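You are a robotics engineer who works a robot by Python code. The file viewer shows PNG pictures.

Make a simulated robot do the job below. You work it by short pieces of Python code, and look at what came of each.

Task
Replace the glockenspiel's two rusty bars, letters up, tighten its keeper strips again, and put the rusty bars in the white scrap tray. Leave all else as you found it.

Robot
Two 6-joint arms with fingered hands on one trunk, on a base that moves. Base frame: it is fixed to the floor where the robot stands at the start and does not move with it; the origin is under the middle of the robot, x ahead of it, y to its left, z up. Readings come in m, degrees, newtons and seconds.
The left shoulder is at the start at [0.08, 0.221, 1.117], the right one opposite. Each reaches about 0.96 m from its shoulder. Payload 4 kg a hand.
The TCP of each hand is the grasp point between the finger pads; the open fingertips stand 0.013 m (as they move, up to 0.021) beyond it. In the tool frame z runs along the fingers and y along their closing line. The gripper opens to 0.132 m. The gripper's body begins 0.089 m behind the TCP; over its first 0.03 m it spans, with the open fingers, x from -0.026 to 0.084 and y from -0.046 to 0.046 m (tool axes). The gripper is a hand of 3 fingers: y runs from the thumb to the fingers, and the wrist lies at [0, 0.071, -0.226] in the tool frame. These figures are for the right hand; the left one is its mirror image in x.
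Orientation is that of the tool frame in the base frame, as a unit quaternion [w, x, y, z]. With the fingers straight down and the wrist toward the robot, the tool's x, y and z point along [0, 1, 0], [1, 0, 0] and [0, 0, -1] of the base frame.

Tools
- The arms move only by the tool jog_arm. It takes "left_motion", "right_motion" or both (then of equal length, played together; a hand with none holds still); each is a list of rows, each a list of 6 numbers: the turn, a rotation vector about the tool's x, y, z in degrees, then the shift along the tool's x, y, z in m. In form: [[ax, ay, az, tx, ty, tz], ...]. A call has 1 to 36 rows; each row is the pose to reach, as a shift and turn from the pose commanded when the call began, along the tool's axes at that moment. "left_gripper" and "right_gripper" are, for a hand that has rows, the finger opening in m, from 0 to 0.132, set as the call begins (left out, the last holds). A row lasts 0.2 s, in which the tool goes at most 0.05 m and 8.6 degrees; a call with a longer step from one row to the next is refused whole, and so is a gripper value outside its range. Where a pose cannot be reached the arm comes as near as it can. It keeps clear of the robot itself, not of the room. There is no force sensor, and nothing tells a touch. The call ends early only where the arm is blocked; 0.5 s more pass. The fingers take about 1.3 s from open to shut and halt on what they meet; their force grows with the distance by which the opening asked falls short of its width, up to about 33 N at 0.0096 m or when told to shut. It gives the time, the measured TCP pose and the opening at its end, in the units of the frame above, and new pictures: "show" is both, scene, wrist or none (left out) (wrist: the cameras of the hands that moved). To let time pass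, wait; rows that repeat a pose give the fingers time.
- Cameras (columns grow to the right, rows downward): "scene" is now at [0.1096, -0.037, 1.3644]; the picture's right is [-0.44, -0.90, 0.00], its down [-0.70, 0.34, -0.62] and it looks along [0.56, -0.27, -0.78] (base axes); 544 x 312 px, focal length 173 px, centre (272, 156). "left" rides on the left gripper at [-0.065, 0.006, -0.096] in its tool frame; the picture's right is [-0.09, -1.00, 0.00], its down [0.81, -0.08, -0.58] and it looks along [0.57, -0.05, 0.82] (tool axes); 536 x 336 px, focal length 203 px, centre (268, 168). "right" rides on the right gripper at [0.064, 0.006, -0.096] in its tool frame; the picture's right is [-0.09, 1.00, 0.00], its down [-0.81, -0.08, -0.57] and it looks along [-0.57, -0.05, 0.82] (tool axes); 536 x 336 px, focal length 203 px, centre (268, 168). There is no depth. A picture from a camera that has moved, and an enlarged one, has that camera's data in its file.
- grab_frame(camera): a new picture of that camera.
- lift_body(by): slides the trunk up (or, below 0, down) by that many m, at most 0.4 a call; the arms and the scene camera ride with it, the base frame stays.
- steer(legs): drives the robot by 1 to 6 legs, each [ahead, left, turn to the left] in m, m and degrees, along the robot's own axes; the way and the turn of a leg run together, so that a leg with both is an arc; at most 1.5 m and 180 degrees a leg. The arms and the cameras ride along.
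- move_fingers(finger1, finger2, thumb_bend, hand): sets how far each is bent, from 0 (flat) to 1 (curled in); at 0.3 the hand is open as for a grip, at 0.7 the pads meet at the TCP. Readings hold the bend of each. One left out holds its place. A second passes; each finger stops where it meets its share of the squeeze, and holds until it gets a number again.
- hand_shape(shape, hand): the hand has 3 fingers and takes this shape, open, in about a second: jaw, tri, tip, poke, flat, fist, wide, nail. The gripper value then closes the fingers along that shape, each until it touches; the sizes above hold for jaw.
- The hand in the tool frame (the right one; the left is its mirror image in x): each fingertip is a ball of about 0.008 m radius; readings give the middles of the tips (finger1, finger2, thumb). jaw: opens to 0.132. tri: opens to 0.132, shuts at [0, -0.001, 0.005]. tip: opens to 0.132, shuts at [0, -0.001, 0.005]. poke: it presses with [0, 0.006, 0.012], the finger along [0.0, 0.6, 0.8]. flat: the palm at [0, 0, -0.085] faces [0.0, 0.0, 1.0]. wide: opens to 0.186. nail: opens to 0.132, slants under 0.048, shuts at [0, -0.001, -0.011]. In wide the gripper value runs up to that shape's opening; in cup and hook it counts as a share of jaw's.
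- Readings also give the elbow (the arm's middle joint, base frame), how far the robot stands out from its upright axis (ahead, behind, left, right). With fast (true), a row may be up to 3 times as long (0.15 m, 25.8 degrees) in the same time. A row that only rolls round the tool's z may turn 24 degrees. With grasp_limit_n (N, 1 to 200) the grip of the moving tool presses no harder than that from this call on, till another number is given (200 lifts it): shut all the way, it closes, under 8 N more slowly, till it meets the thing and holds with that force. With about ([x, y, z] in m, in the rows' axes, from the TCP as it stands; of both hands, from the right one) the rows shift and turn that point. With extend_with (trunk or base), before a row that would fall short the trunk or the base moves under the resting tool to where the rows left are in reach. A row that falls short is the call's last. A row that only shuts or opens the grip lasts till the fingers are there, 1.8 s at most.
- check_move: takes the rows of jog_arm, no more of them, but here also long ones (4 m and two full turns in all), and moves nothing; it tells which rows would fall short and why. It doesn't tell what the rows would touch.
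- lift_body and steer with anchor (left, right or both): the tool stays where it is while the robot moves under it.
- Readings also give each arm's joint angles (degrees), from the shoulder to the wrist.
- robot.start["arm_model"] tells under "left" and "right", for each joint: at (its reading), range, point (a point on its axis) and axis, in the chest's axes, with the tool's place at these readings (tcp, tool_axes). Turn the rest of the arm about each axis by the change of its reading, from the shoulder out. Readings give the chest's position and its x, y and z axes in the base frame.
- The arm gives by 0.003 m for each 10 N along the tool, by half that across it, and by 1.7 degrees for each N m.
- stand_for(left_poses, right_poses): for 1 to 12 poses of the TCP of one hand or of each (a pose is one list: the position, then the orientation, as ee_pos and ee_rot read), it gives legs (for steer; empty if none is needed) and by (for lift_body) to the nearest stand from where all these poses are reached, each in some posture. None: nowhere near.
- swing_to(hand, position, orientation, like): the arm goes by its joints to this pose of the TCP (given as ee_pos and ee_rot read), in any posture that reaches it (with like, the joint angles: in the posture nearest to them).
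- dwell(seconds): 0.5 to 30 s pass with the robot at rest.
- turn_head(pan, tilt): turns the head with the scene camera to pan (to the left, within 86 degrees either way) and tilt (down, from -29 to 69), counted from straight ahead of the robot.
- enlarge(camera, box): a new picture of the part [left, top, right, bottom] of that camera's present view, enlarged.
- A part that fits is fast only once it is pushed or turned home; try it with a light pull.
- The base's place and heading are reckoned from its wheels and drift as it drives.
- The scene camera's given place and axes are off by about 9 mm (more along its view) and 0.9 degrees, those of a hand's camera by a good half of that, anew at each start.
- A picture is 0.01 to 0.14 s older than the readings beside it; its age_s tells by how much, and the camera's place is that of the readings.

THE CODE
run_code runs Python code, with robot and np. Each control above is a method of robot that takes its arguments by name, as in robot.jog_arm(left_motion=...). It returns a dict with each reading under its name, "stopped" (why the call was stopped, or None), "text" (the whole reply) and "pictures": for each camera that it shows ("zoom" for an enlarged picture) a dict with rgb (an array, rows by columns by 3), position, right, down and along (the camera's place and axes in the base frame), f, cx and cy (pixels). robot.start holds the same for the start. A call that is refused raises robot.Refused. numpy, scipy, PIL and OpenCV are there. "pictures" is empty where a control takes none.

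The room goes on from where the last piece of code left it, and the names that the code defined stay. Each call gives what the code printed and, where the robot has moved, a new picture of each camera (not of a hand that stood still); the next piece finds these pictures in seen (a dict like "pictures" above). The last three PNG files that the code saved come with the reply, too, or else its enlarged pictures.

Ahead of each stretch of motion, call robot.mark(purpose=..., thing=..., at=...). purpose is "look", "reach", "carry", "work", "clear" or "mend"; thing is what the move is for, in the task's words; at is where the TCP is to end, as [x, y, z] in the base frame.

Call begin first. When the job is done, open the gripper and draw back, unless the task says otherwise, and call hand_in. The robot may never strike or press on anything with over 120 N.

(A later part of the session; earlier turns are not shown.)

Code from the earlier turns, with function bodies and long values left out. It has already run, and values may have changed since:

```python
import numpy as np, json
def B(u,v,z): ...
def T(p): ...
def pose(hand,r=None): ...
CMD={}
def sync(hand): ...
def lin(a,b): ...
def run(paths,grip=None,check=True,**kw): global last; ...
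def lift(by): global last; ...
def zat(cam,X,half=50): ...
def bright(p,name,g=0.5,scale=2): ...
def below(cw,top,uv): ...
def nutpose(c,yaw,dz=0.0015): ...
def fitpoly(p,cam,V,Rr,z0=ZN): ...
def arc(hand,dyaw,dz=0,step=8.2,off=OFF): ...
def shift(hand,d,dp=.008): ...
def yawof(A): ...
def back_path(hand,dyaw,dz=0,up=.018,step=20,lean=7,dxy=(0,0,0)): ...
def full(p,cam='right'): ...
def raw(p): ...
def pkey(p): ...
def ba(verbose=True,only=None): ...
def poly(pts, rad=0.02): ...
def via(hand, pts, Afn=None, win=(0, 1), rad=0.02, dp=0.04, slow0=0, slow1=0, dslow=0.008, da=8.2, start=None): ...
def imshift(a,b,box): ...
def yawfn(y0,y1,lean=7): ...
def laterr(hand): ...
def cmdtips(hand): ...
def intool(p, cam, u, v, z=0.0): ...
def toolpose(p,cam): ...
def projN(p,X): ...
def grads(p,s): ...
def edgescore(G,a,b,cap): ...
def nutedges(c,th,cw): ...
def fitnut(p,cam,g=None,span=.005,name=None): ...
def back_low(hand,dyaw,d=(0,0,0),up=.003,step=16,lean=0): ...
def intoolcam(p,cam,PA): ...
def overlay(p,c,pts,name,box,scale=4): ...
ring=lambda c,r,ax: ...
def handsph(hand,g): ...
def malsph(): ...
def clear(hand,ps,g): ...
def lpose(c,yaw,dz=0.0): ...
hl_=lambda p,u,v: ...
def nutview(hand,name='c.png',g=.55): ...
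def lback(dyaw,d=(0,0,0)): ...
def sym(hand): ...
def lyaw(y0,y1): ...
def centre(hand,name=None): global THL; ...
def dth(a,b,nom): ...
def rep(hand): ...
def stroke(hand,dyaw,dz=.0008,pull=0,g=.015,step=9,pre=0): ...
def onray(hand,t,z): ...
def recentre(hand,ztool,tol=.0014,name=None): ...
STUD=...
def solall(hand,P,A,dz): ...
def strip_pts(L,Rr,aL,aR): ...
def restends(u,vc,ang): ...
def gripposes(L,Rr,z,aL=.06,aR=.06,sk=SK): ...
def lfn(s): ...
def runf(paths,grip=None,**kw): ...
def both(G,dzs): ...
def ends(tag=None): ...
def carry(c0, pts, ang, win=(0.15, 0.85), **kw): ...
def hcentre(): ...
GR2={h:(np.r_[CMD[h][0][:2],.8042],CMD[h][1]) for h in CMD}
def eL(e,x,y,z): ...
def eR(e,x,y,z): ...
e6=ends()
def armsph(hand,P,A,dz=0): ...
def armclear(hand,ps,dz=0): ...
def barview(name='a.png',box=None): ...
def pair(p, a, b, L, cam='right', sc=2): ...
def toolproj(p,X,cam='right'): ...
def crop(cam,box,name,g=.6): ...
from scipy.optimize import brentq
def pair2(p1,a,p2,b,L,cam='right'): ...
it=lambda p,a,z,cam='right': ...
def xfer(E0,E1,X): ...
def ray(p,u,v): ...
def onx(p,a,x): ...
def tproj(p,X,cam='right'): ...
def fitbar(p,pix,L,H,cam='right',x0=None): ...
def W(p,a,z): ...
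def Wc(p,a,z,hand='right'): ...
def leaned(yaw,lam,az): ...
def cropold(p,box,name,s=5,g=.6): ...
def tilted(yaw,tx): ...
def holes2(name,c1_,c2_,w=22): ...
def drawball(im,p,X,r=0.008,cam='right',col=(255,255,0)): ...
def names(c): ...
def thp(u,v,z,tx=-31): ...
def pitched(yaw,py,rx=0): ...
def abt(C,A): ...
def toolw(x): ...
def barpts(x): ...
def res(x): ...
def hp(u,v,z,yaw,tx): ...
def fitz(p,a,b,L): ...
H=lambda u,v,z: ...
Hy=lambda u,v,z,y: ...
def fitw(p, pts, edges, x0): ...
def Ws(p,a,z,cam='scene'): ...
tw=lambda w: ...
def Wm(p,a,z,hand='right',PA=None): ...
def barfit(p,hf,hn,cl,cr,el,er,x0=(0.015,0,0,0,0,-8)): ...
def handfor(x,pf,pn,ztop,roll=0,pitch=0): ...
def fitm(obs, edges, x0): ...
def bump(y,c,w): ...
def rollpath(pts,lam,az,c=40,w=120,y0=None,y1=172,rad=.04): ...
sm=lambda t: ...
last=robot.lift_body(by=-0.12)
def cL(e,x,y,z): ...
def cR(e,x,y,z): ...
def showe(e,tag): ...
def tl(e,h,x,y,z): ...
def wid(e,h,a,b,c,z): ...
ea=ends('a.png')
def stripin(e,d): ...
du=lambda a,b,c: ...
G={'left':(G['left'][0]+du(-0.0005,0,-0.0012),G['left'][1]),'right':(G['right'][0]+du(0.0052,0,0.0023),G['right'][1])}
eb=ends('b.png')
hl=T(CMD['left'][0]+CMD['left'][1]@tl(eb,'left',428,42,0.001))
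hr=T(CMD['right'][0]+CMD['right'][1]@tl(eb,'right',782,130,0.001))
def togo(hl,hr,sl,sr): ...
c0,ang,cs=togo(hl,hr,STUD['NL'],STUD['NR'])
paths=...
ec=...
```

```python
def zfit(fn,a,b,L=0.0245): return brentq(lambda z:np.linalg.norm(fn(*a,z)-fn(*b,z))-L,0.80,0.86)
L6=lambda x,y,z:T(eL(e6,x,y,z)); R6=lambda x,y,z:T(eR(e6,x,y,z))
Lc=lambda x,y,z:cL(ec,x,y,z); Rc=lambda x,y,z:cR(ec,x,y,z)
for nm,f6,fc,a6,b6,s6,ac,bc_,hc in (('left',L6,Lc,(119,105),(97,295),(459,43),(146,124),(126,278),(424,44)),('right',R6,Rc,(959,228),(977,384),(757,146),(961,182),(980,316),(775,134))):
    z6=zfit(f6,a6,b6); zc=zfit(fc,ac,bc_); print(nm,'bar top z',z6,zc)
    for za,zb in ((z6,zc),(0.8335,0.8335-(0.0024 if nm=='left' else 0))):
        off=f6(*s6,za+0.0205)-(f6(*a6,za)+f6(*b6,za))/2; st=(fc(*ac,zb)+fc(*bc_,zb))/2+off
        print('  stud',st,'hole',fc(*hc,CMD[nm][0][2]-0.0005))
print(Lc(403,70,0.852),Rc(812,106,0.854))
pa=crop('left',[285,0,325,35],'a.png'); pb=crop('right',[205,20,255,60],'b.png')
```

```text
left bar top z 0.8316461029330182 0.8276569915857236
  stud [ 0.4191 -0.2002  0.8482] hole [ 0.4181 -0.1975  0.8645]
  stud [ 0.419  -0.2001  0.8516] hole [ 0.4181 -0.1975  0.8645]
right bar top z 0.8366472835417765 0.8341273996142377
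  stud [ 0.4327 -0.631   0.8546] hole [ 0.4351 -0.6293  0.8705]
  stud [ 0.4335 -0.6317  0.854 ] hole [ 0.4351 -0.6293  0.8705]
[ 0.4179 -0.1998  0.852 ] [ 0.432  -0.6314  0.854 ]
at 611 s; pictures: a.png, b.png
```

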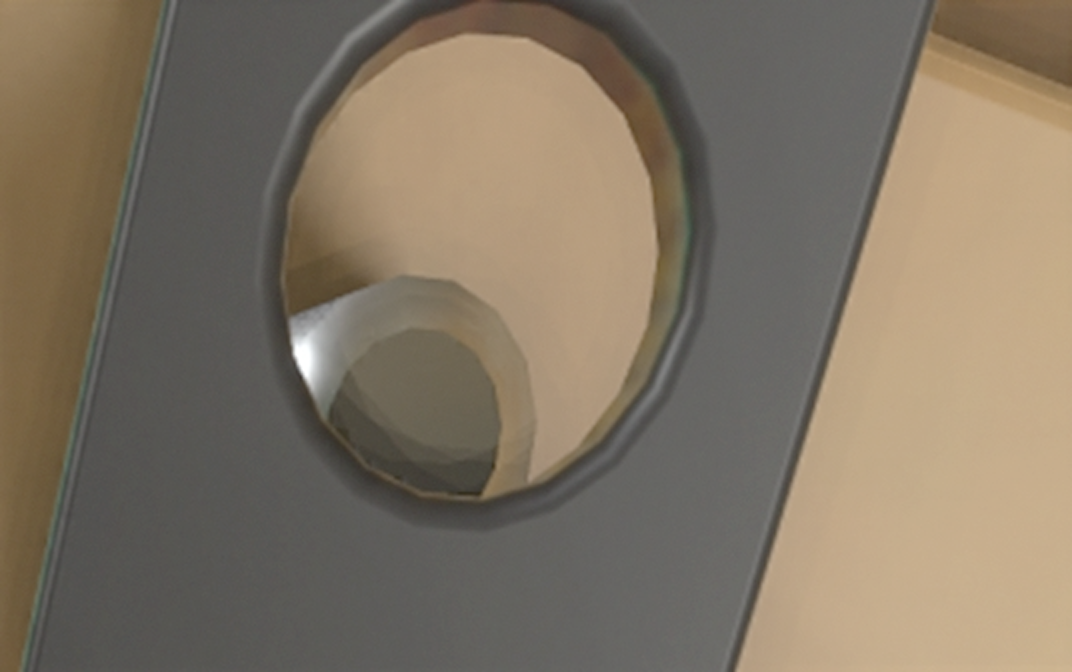

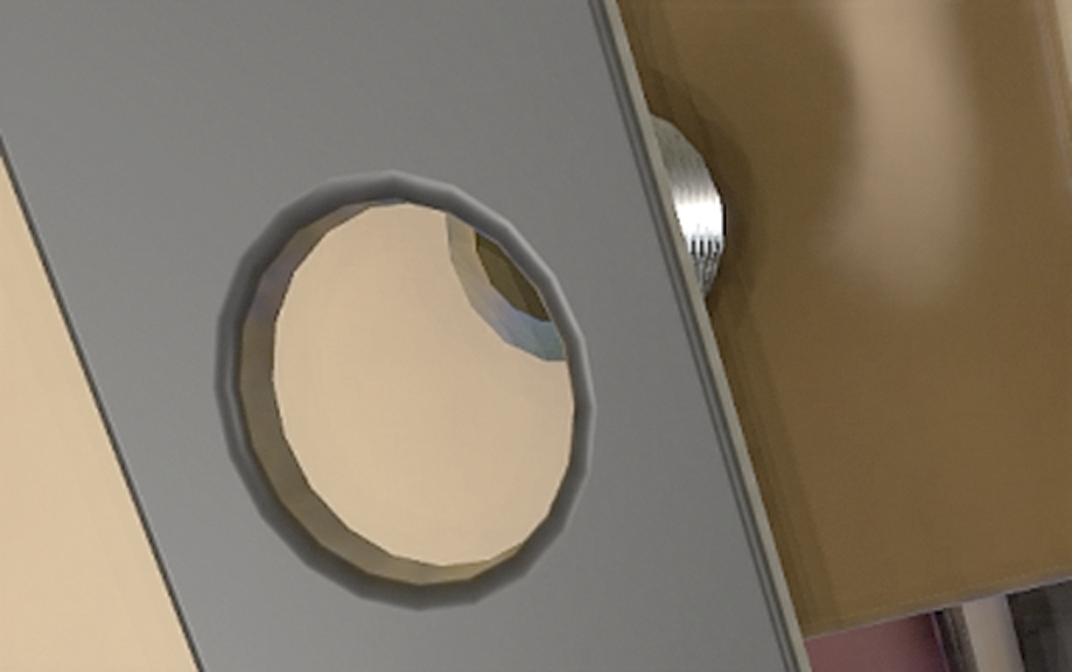

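```python
sl=Wc(pa,(413,425),0.851,'left'); hl=Wc(pa,(487,252),0.8645,'left'); sr=Wc(pb,(550,238),0.854); hr=Wc(pb,(404,389),0.8705)
print(sl,hl,sr,hr)
dl=sl-hl; dr=sr-hr; dv=(dl[1]+dr[1])/2
def handshift(dl,dr,dzl,dzr):
    dv=(dl[1]+dr[1])/2; k=0.06/0.432
    return {'left':(CMD['left'][0]+du(dl[0]+(dr[0]-dl[0])*k,dv,dzl),CMD['left'][1]),'right':(CMD['right'][0]+du(dr[0]+(dl[0]-dr[0])*k,dv,dzr),CMD['right'][1])}
G=handshift(dl,dr,-0.005,-0.008)
r=run(both(G,[0.002,0]))
pa=crop('left',[280,0,330,35],'a.png'); pb=crop('right',[200,20,250,60],'b.png')
```

```text
[ 0.4192 -0.1999  0.851 ] [ 0.4182 -0.1974  0.8645] [ 0.4334 -0.6316  0.854 ] [ 0.4351 -0.6293  0.8705]
l [ 0.4231 -0.2576  0.8629] yaw -170 err [0.5 1.4 2.9] g 0.0137 
r [ 0.4332 -0.5673  0.8625] yaw 173 err [ 1.1  2.5 -0.5] g 0.0125
at 612 s; pictures: scene, right, left, a.png, b.png
```

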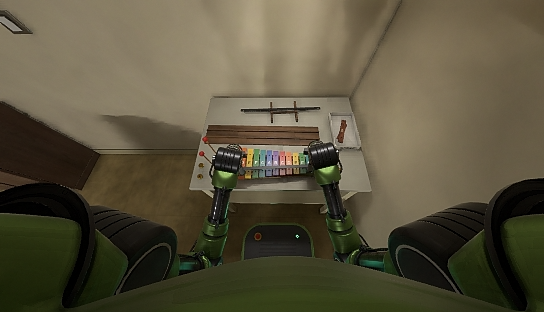

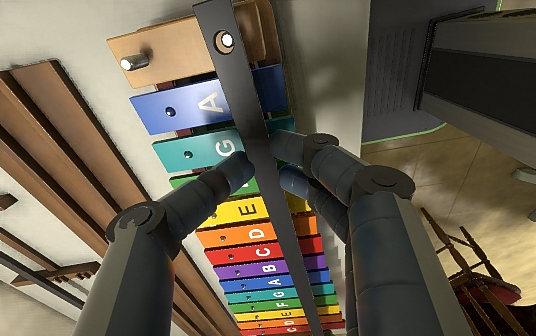

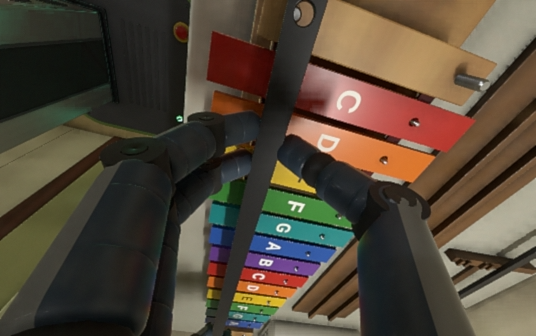

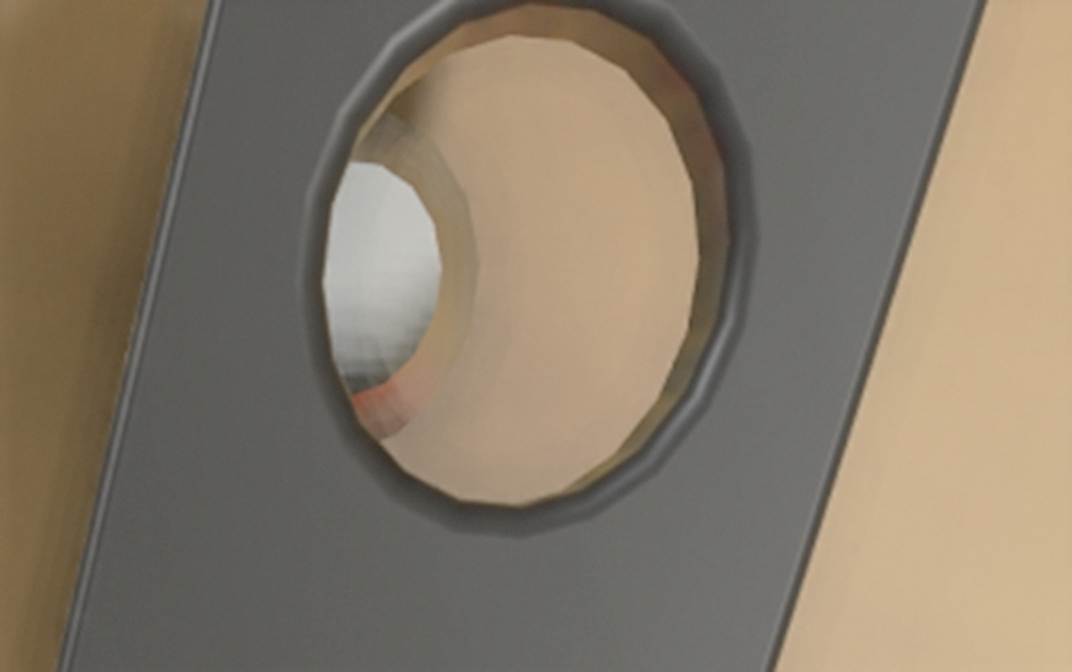

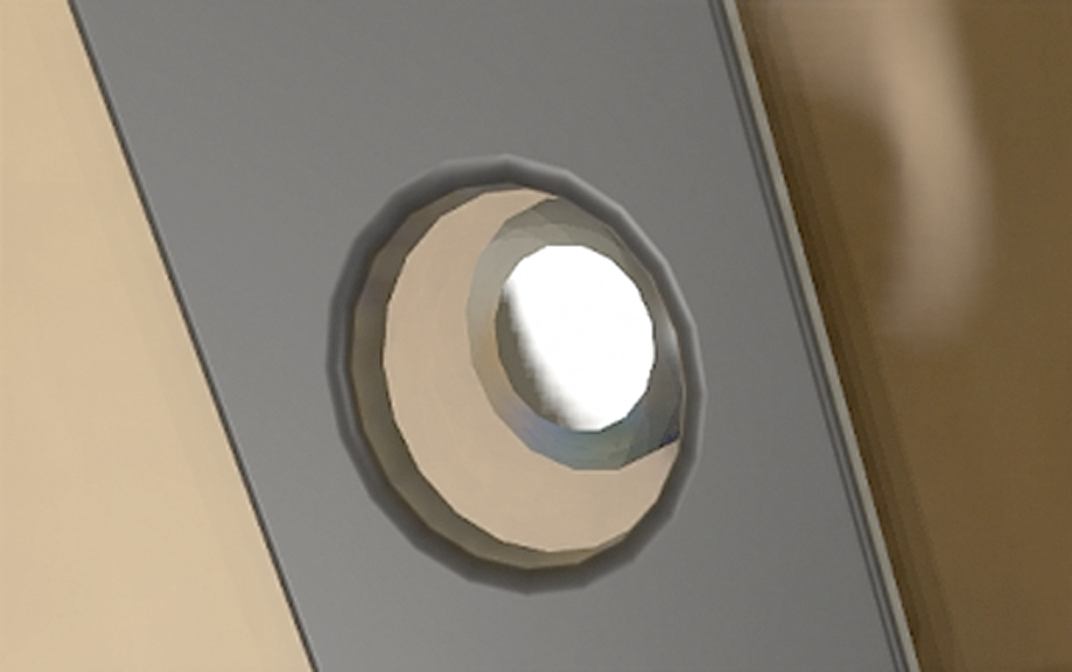

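```python
sl=Wc(pa,(347,277),0.851,'left'); hl=Wc(pa,(529,258),0.8595,'left'); sr=Wc(pb,(575,338),0.854); hr=Wc(pb,(516,374),0.8625)
print(sl-hl,sr-hr)
G=handshift(sl-hl,sr-hr,-0.001,-0.001)
r=run(both(G,[0,-0.003]))
pa=crop('left',[280,0,330,35],'a.png'); pb=crop('right',[200,20,250,60],'b.png')
```

```text
[-0.0025 -0.0007 -0.0085] [-0.0001 -0.0004 -0.0085]
l [ 0.4216 -0.2592  0.859 ] yaw -170 err [1.1 0.2 3. ] g 0.0136 
r [ 0.433  -0.5682  0.8578] yaw 173 err [ 1.4  2.1 -1.2] g 0.0133
at 613 s; pictures: scene, right, left, a.png, b.png
```

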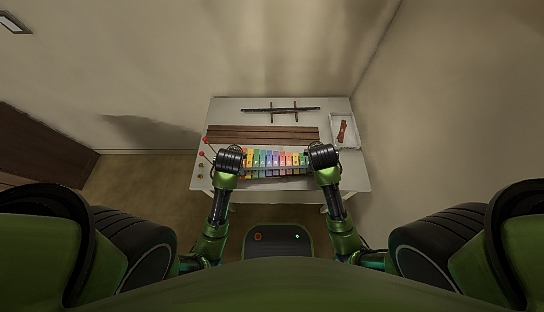

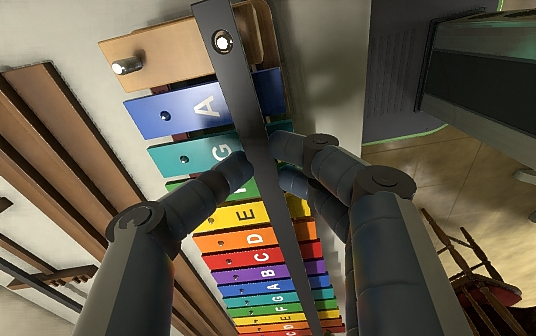

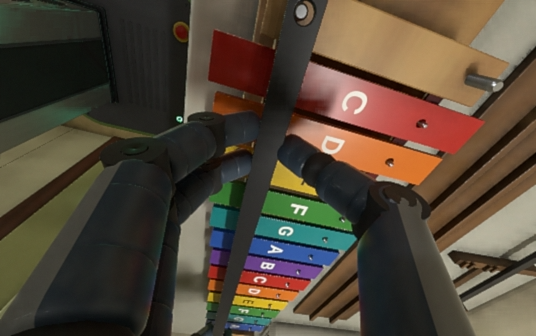

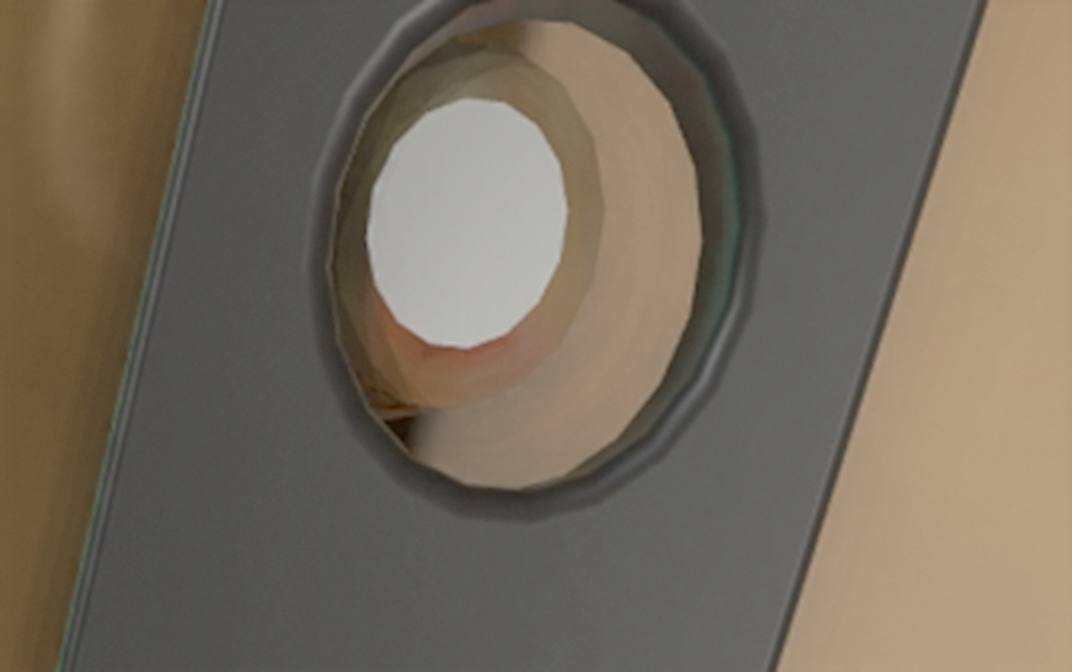

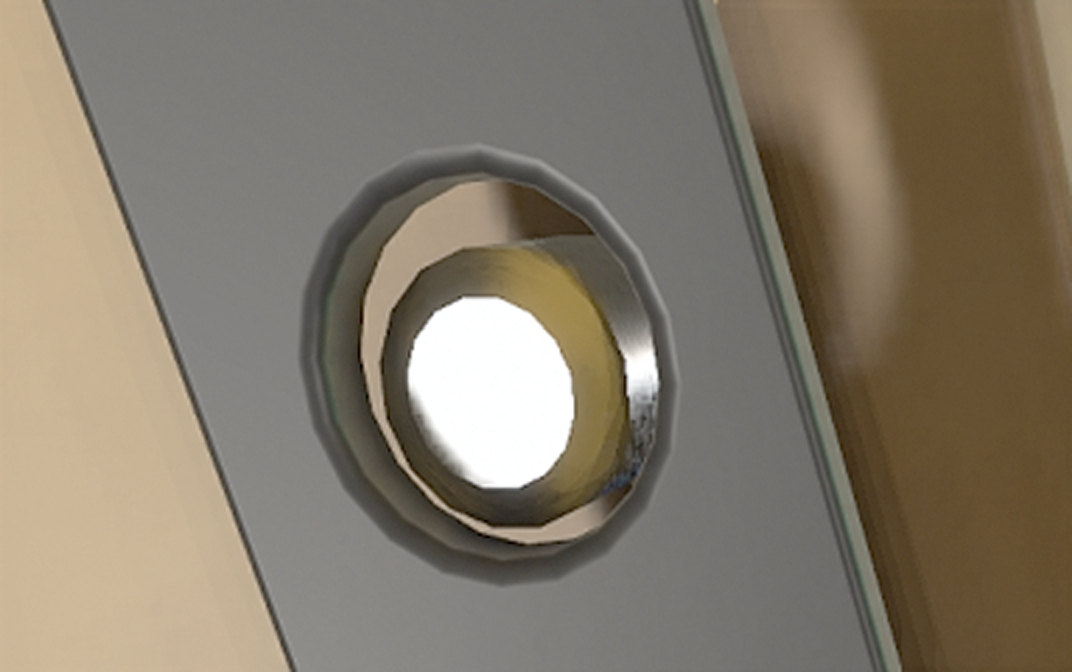

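```python
G={'left':(CMD['left'][0]+du(-0.0005,0,-0.0125),CMD['left'][1]),'right':(CMD['right'][0]+du(0.0004,0,-0.012),CMD['right'][1])}
r=run(both(G,[0.008,0.004,0.0]))
ed=ends('a.png')
ok=all(abs(pose(h)[0][2]-CMD[h][0][2]-e_)<0.0025 for h,e_ in (('left',0.003),('right',-0.0005)))
if ok:
    robot.mark(purpose='clear',thing='near keeper strip',at=(G['right'][0]+[0,0,0.04]).tolist())
    r=run(both(G,[0.0]),{'left':0.028,'right':0.028})
    ee=ends('b.png')
GNnew=G
```

```text
l [ 0.4205 -0.2592  0.8463] yaw -170 err [0.5 0.3 2.8] g 0.0132 
r [ 0.4338 -0.5669  0.8469] yaw 173 err [ 1.8  3.4 -0.1] g 0.0133 
l [ 0.4208 -0.2585  0.8478] yaw -170 err [0.8 1.  4.3] g 0.029 
r [ 0.4337 -0.5669  0.8467] yaw 172 err [ 1.7  3.4 -0.3] g 0.028
at 615 s; pictures: scene, right, left, a.png, b.png
```

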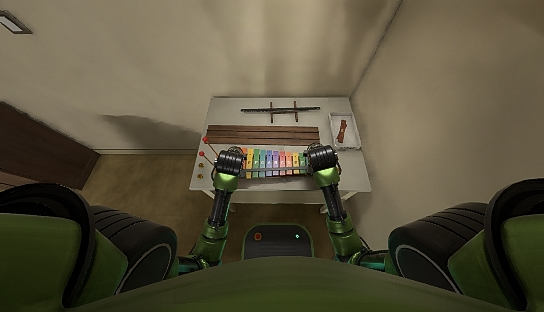

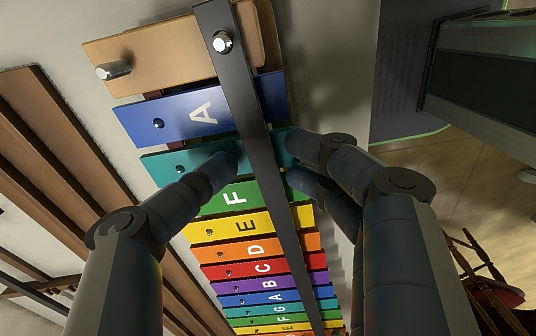

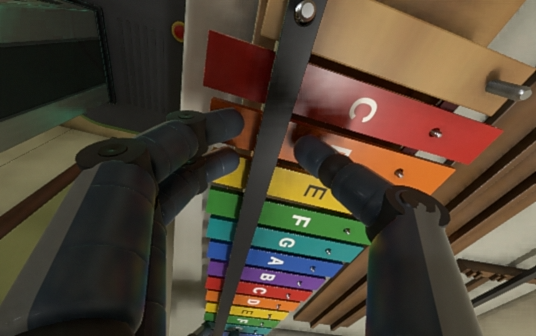

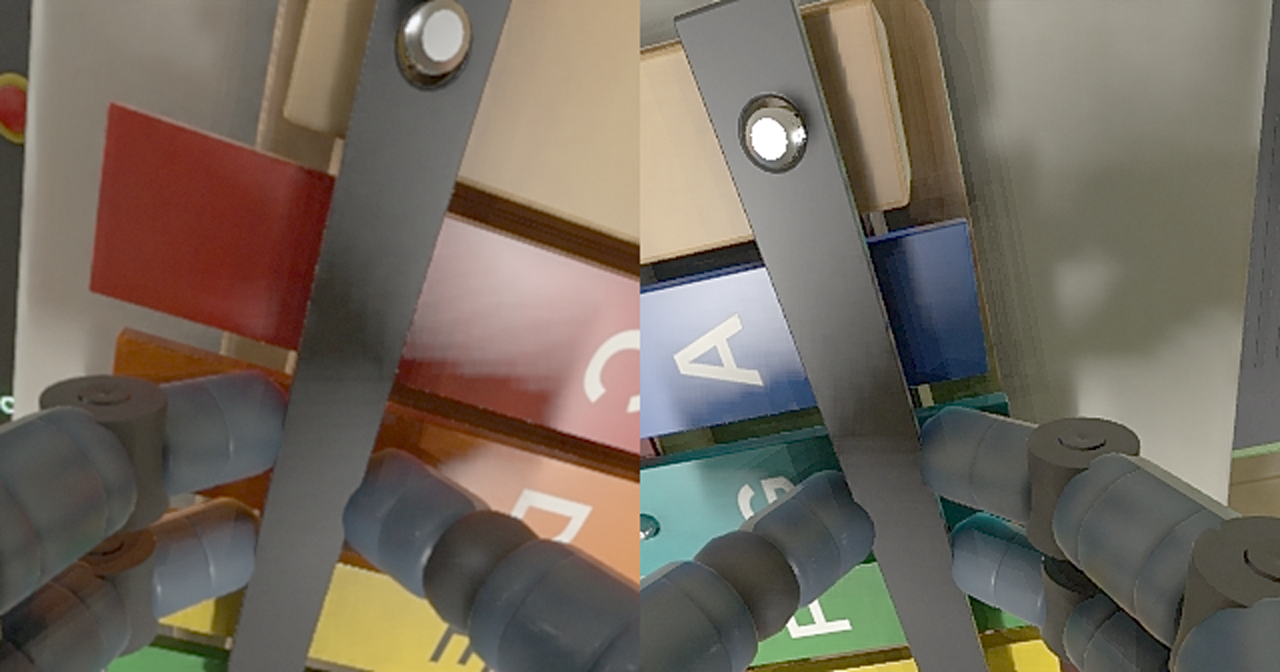

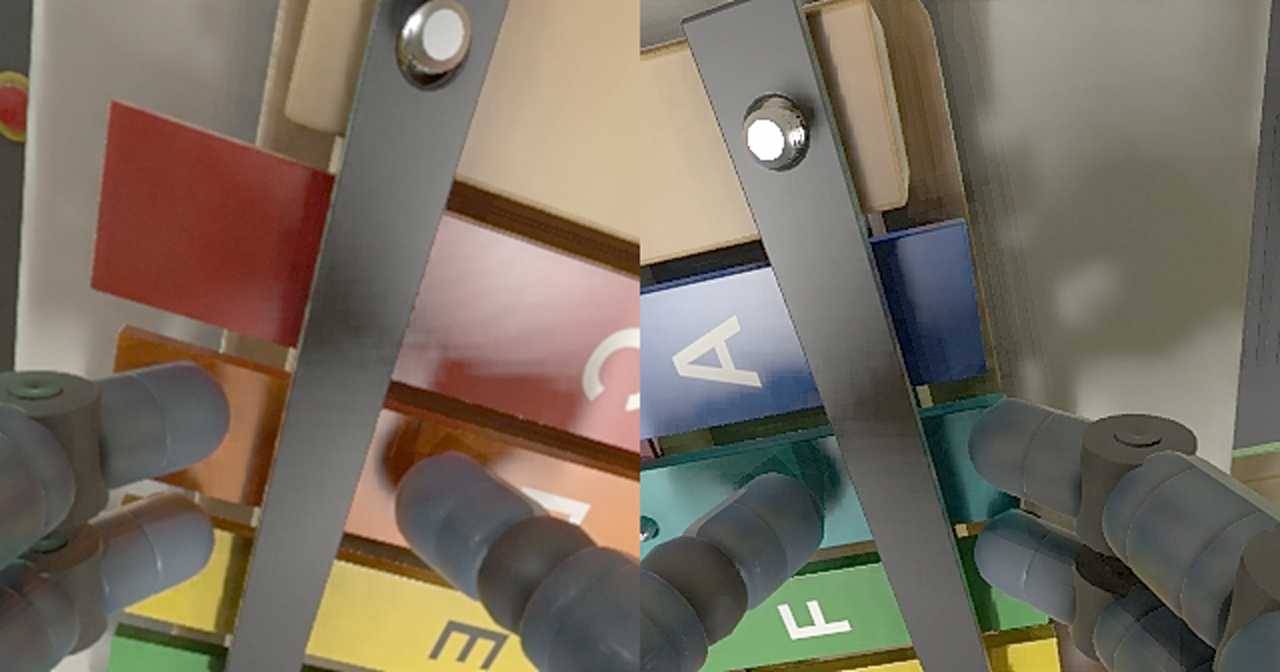

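```python
G2={'left':(B(0.8146,-0.2891,0.7992),GR2['left'][1]),'right':(B(0.8154,-0.6009,0.8042),GR2['right'][1])}
paths={}
for h in G2:
    P0,A0=CMD[h]; P1,A1=G2[h]
    paths[h]=via(h,[P0+[0,0,0.045],P1+[0,0,0.07],P1+[0,0,0.011]],A1,win=(.2,.8),rad=.03,dp=.042,slow0=.004,slow1=.004,dslow=.012)
print([len(p) for p in paths.values()],clear('left',paths['left'],.028).min(),armclear('left',paths['left']).min())
robot.mark(purpose='reach',thing='far keeper strip on the rest',at=G2['right'][0].tolist())
r=run(paths)
ea=ends('a.png')
```

```text
[14, 13] 0.028561725220208636 0.04766253368023067
l [ 0.8162 -0.2875  0.8145] yaw -171 err [1.6 1.6 4.3] g 0.0288 
r [ 0.8171 -0.5991  0.815 ] yaw 171 err [ 1.7  1.8 -0.2] g 0.0282
at 619 s; pictures: scene, right, left, a.png
```

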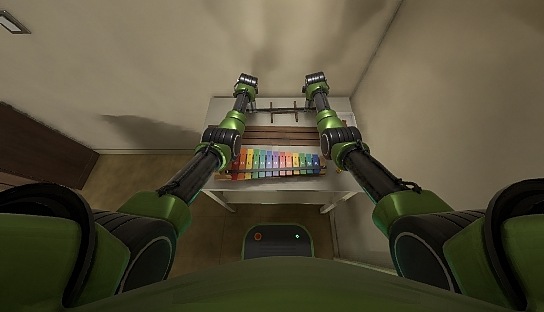

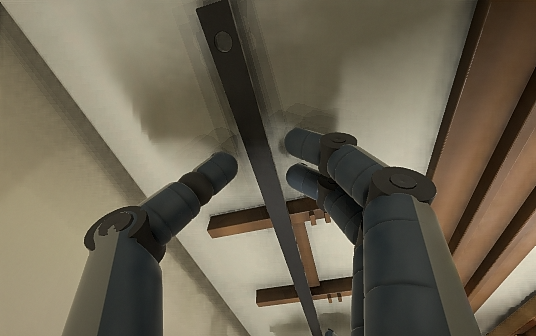

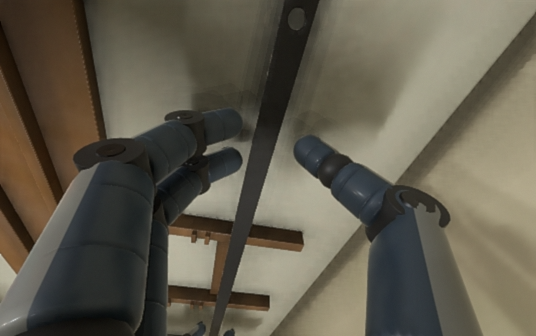

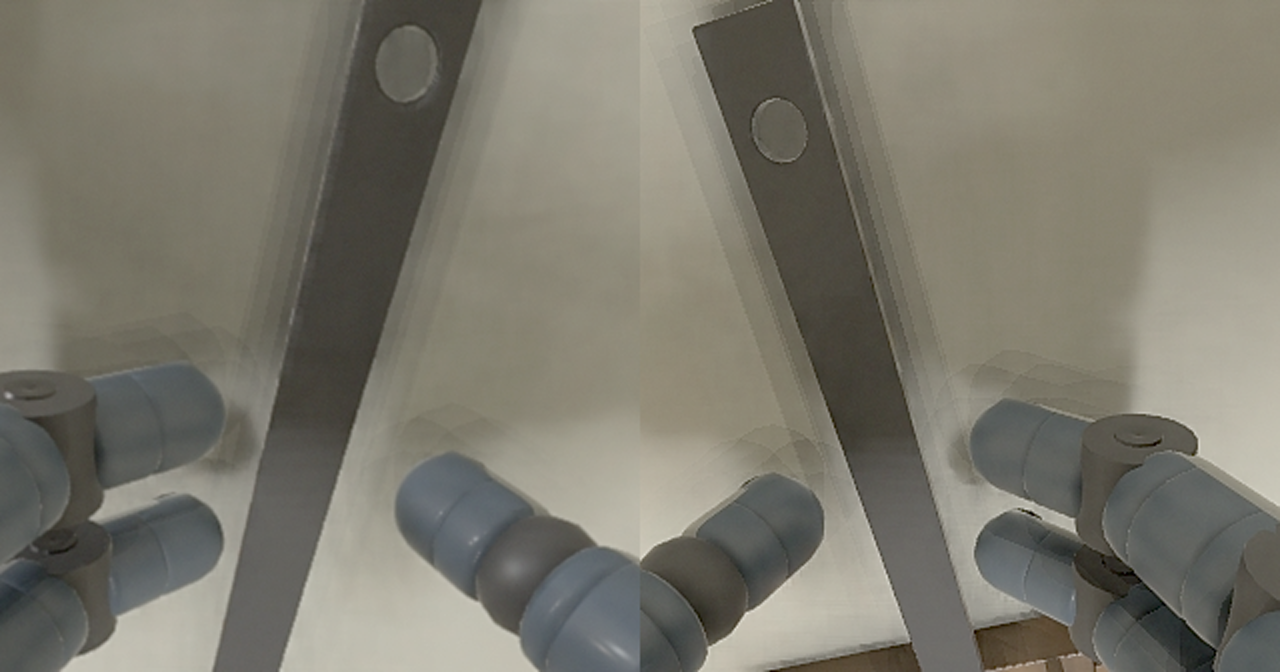

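```python
def wz(p,h,a,b,c,d,hole):
    def w(z):
        A_,B_,C_,D_=[it(p,q,z,h) for q in (a,b,c,d)]; n=np.linalg.norm(B_-A_)
        return (np.linalg.norm(np.cross(B_-A_,C_-A_))+np.linalg.norm(np.cross(B_-A_,D_-A_)))/2/n
    z=brentq(lambda z:w(z)-0.014,-.03,.08); print(h,'top z %.4f'%z,'hole',it(p,hole,z,h)); return z
wz(pa,'left',(211,0),(62,672),(987,0),(779,672),(535,240)); wz(pb,'right',(42,0),(298,672),(699,0),(889,672),(489,365))
qa=crop('left',[272,0,322,35],'a.png'); qb=crop('right',[200,20,250,60],'b.png')
```

```text
left top z -0.0003 hole [-0.0591 -0.0069 -0.0003]
right top z 0.0005 hole [ 0.0616 -0.0095  0.0005]
at 619 s; pictures: a.png, b.png
```

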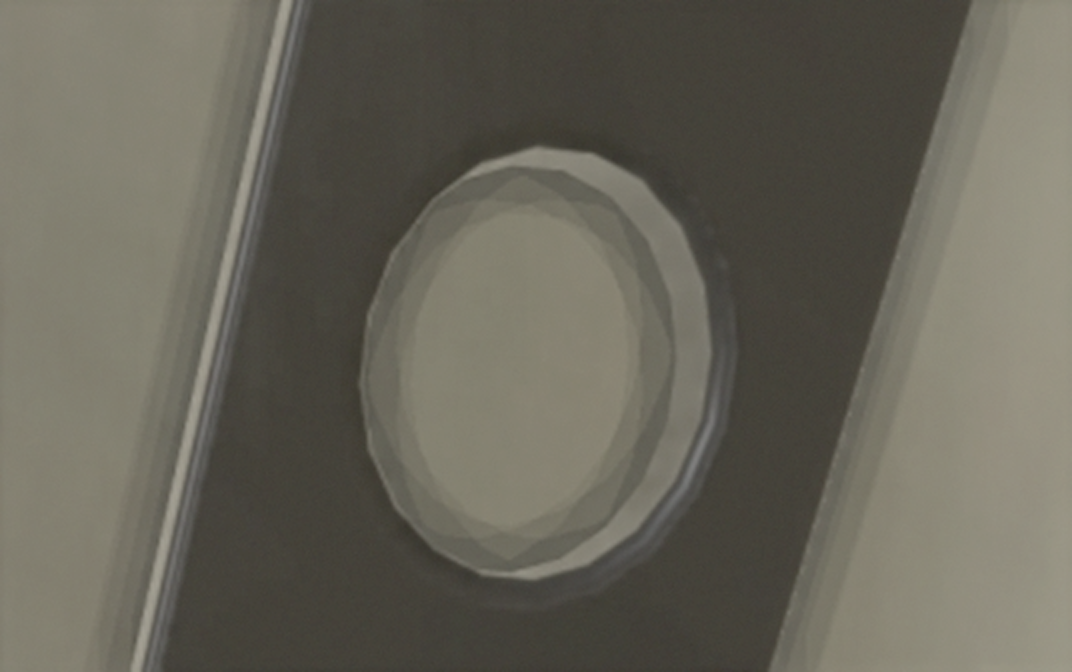

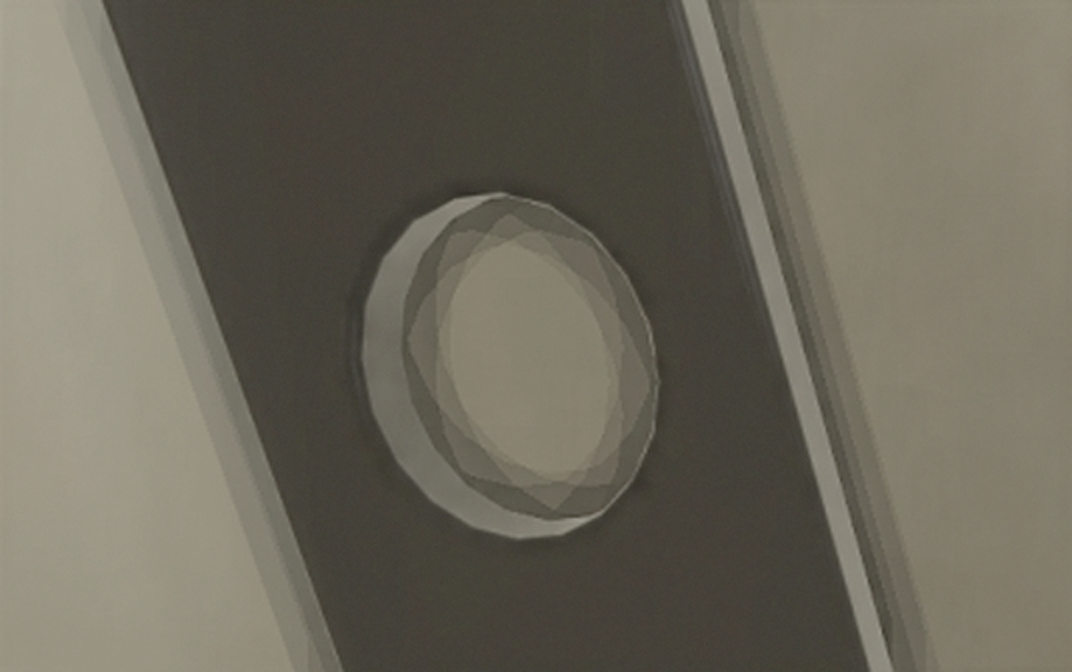

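```python
zl=wz(qa,'left',(293,0),(144,672),(972,0),(771,672),(536,362)); zr=wz(qb,'right',(104,0),(343,672),(682,0),(869,672),(510,365))
o=stripin(ea,{'left':((365,0),(215,672),(482,0),(281,672),(407,64)),'right':((693,29),(918,672),(795,0),(978,672),(780,130))})
```

```text
left top z 0.0134 hole [-0.0574 -0.0059  0.0134]
right top z 0.0122 hole [ 0.0612 -0.0112  0.0122]
left tool z of top [0.0151 0.0142] hole [-0.0574 -0.0062  0.0151] y at x=0: 0.0022
right tool z of top [0.0122 0.0126] hole [ 0.0612 -0.0111  0.0122] y at x=0: -0.0020
at 619 s; pictures: none, as the robot has not moved
```

```python
G={'left':(CMD['left'][0]+du(-0.0012,0,-0.0124),CMD['left'][1]),'right':(CMD['right'][0]+du(0.002,0,-0.0113),CMD['right'][1])}
r=run(both(G,[0.005,0.0]))
r=run(both(G,[0.0]),{'left':0.007,'right':0.007},grasp_limit_n=16)
print(last['left_fingertips'],last['right_fingertips'])
eb=ends('b.png')
```

```text
l [ 0.8153 -0.2885  0.8002] yaw -171 err [1.9 0.6 2.4] g 0.0288 
r [ 0.8191 -0.5988  0.8026] yaw 171 err [ 1.7  2.1 -1.3] g 0.0282 
l [ 0.8153 -0.2885  0.8001] yaw -171 err [1.9 0.6 2.3] g 0.0135 
r [ 0.8194 -0.5988  0.8029] yaw 172 err [ 2.   2.1 -1. ] g 0.0152 
[[-0.012, 0.0117, 0.0035], [0.0121, 0.0151, 0.0052], [-0.0001, -0.0127, 0.0037]] [[0.0121, 0.0115, 0.0042], [-0.0117, 0.0146, 0.0048], [0.0005, -0.0126, 0.0019]]
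at 623 s; pictures: scene, right, left, b.png
```

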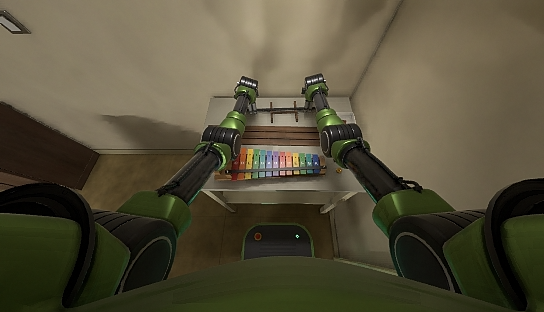

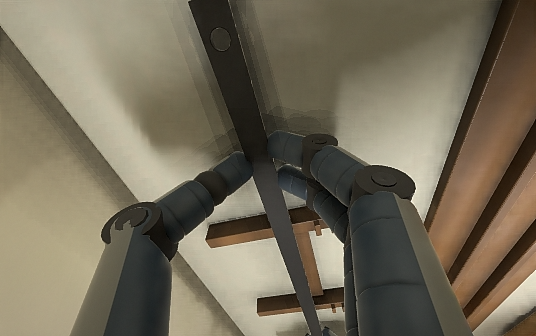

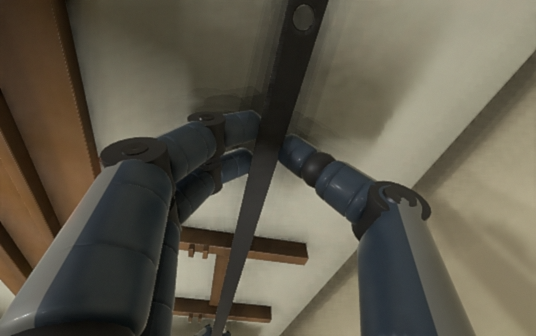

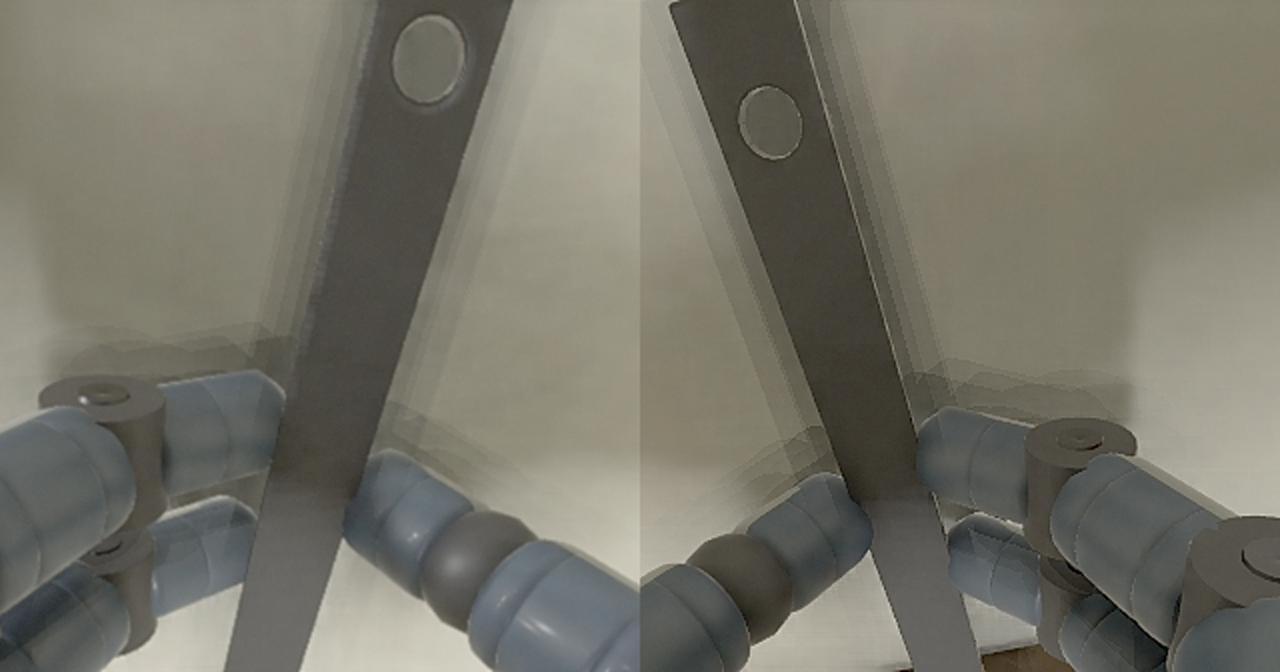

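```python
hl=T(CMD['left'][0]+CMD['left'][1]@tl(eb,'left',429,59,0.0005)); hr=T(CMD['right'][0]+CMD['right'][1]@tl(eb,'right',770,122,0.0005))
o_=np.array([-0.0008,-0.0029])
c0,ang,cs=togo(hl,hr,STUD['FL']+o_,STUD['FR']+o_); print(hl,hr,ang,cs)
paths=carry(c0,[c0+[0,0,0.087],B(cs[0],cs[1],0.886),B(cs[0],cs[1],0.8635)],ang,rad=.03,dp=.035,slow0=.004,slow1=.006,dslow=.008)
n=len(paths['left']); k=np.linspace(0,1,n+1)[1:]
ex={'left':0.8625-paths['left'][-1][0][2],'right':0.865-paths['right'][-1][0][2]}; print(ex)
paths={h:[(p+[0,0,ex[h]*s],a) for (p,a),s in zip(paths[h],k)] for h in paths}
print(n,clear('left',paths['left'],.014).min(),armclear('left',paths['left']).min(),[T(paths[h][-1][0]) for h in paths])
robot.mark(purpose='carry',thing='far keeper strip',at=(paths['right'][-1][0]-[0,0,0.018]).tolist())
if clear('left',paths['left'],.014).min()>0.008:
    r=run(paths)
    pa=crop('left',[278,0,328,35],'a.png'); pb=crop('right',[198,18,248,58],'b.png')
```

```text
[ 0.8117 -0.2311  0.7973] [ 0.818  -0.6642  0.8034] -5.411056160658887 [ 0.4984 -0.418 ]
{'left': np.float64(0.0015500000000000513), 'right': np.float64(-0.0020499999999999963)}
15 0.02305494027295916 0.04637023236630532 [array([ 0.512 , -0.2601,  0.8625]), array([ 0.4866, -0.5708,  0.865 ])]
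l [ 0.5137 -0.2591  0.8649] yaw -177 err [1.7 0.9 2.4] g 0.0132 
r [ 0.4874 -0.5686  0.864 ] yaw 166 err [ 0.8  2.3 -1. ] g 0.015
at 627 s; pictures: scene, right, left, a.png, b.png
```

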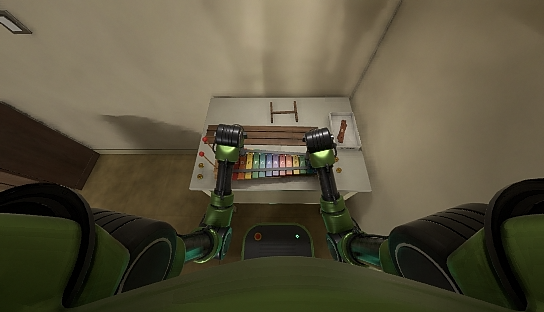

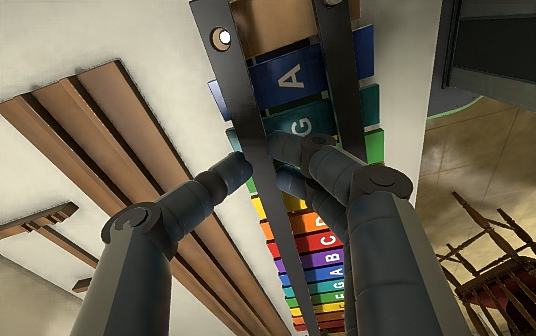

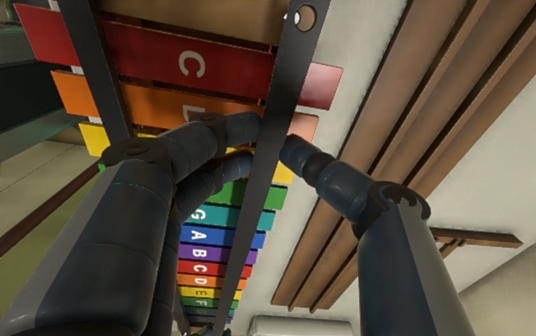

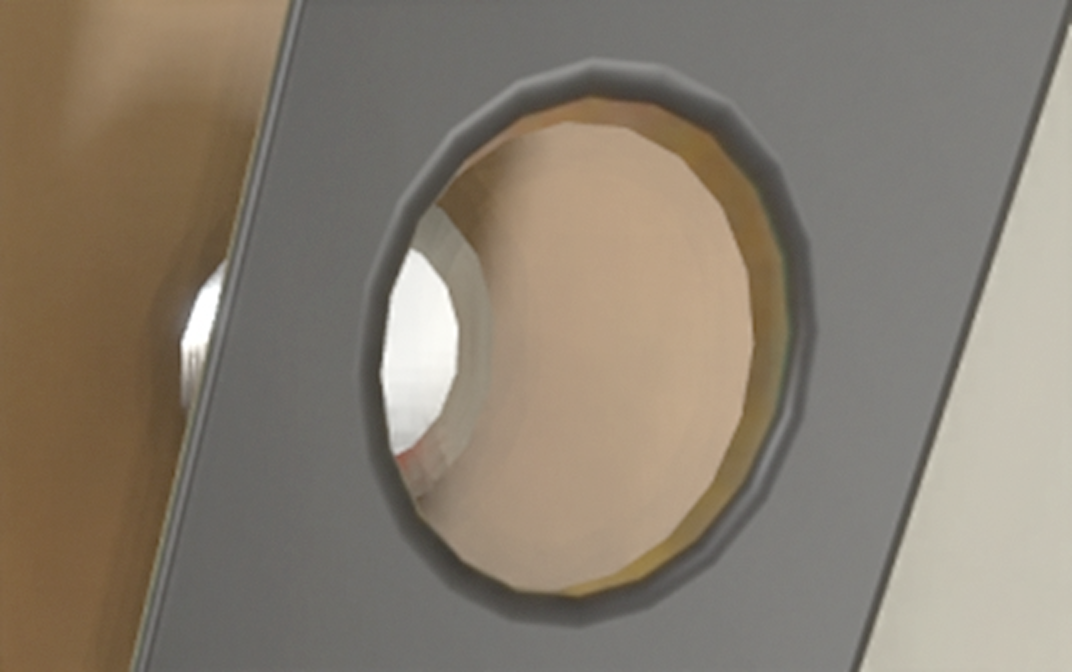

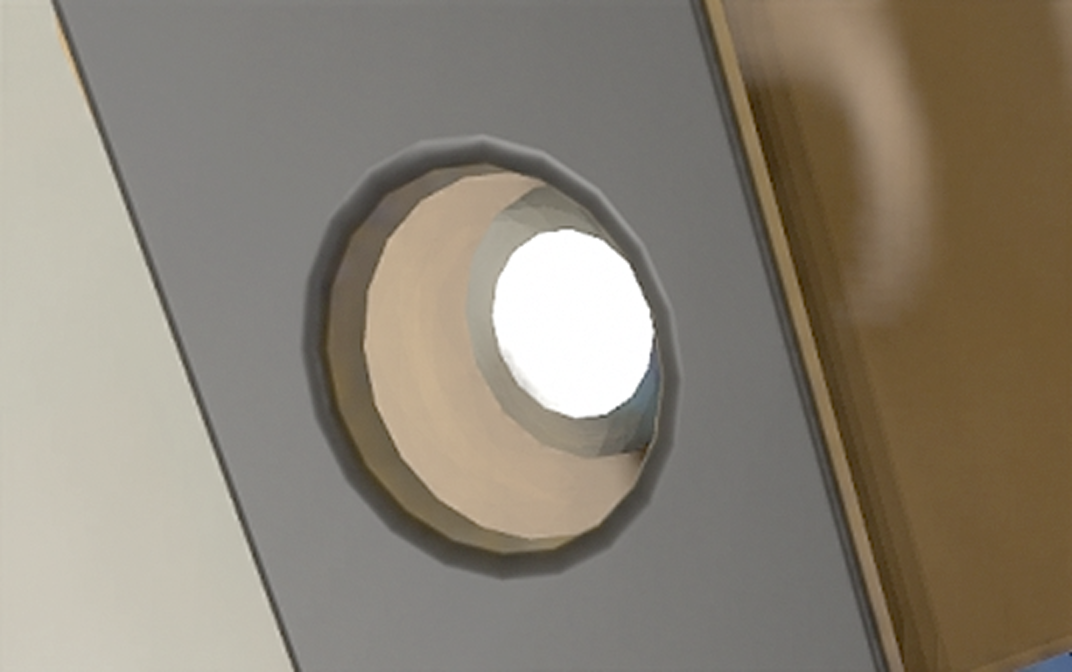

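```python
sl=Wc(pa,(366,352),0.851,'left'); hl=Wc(pa,(589,343),0.862,'left'); sr=Wc(pb,(573,323),0.854); hr=Wc(pb,(492,356),0.8645)
print(sl-hl,sr-hr)
G=handshift(sl-hl+[-0.0005,0,0],sr-hr,-0.003,-0.003)
r=run(both(G,[0,-0.003]))
pa=crop('left',[278,0,328,35],'a.png'); pb=crop('right',[198,18,248,58],'b.png')
```

```text
[-0.0032 -0.0004 -0.011 ] [-0.0002 -0.0003 -0.0105]
l [ 0.5098 -0.2597  0.8588] yaw -177 err [1.  0.7 2.3] g 0.0132 
r [ 0.4874 -0.5678  0.8586] yaw 166 err [ 1.6  3.4 -0.4] g 0.015
at 628 s; pictures: scene, right, left, a.png, b.png
```

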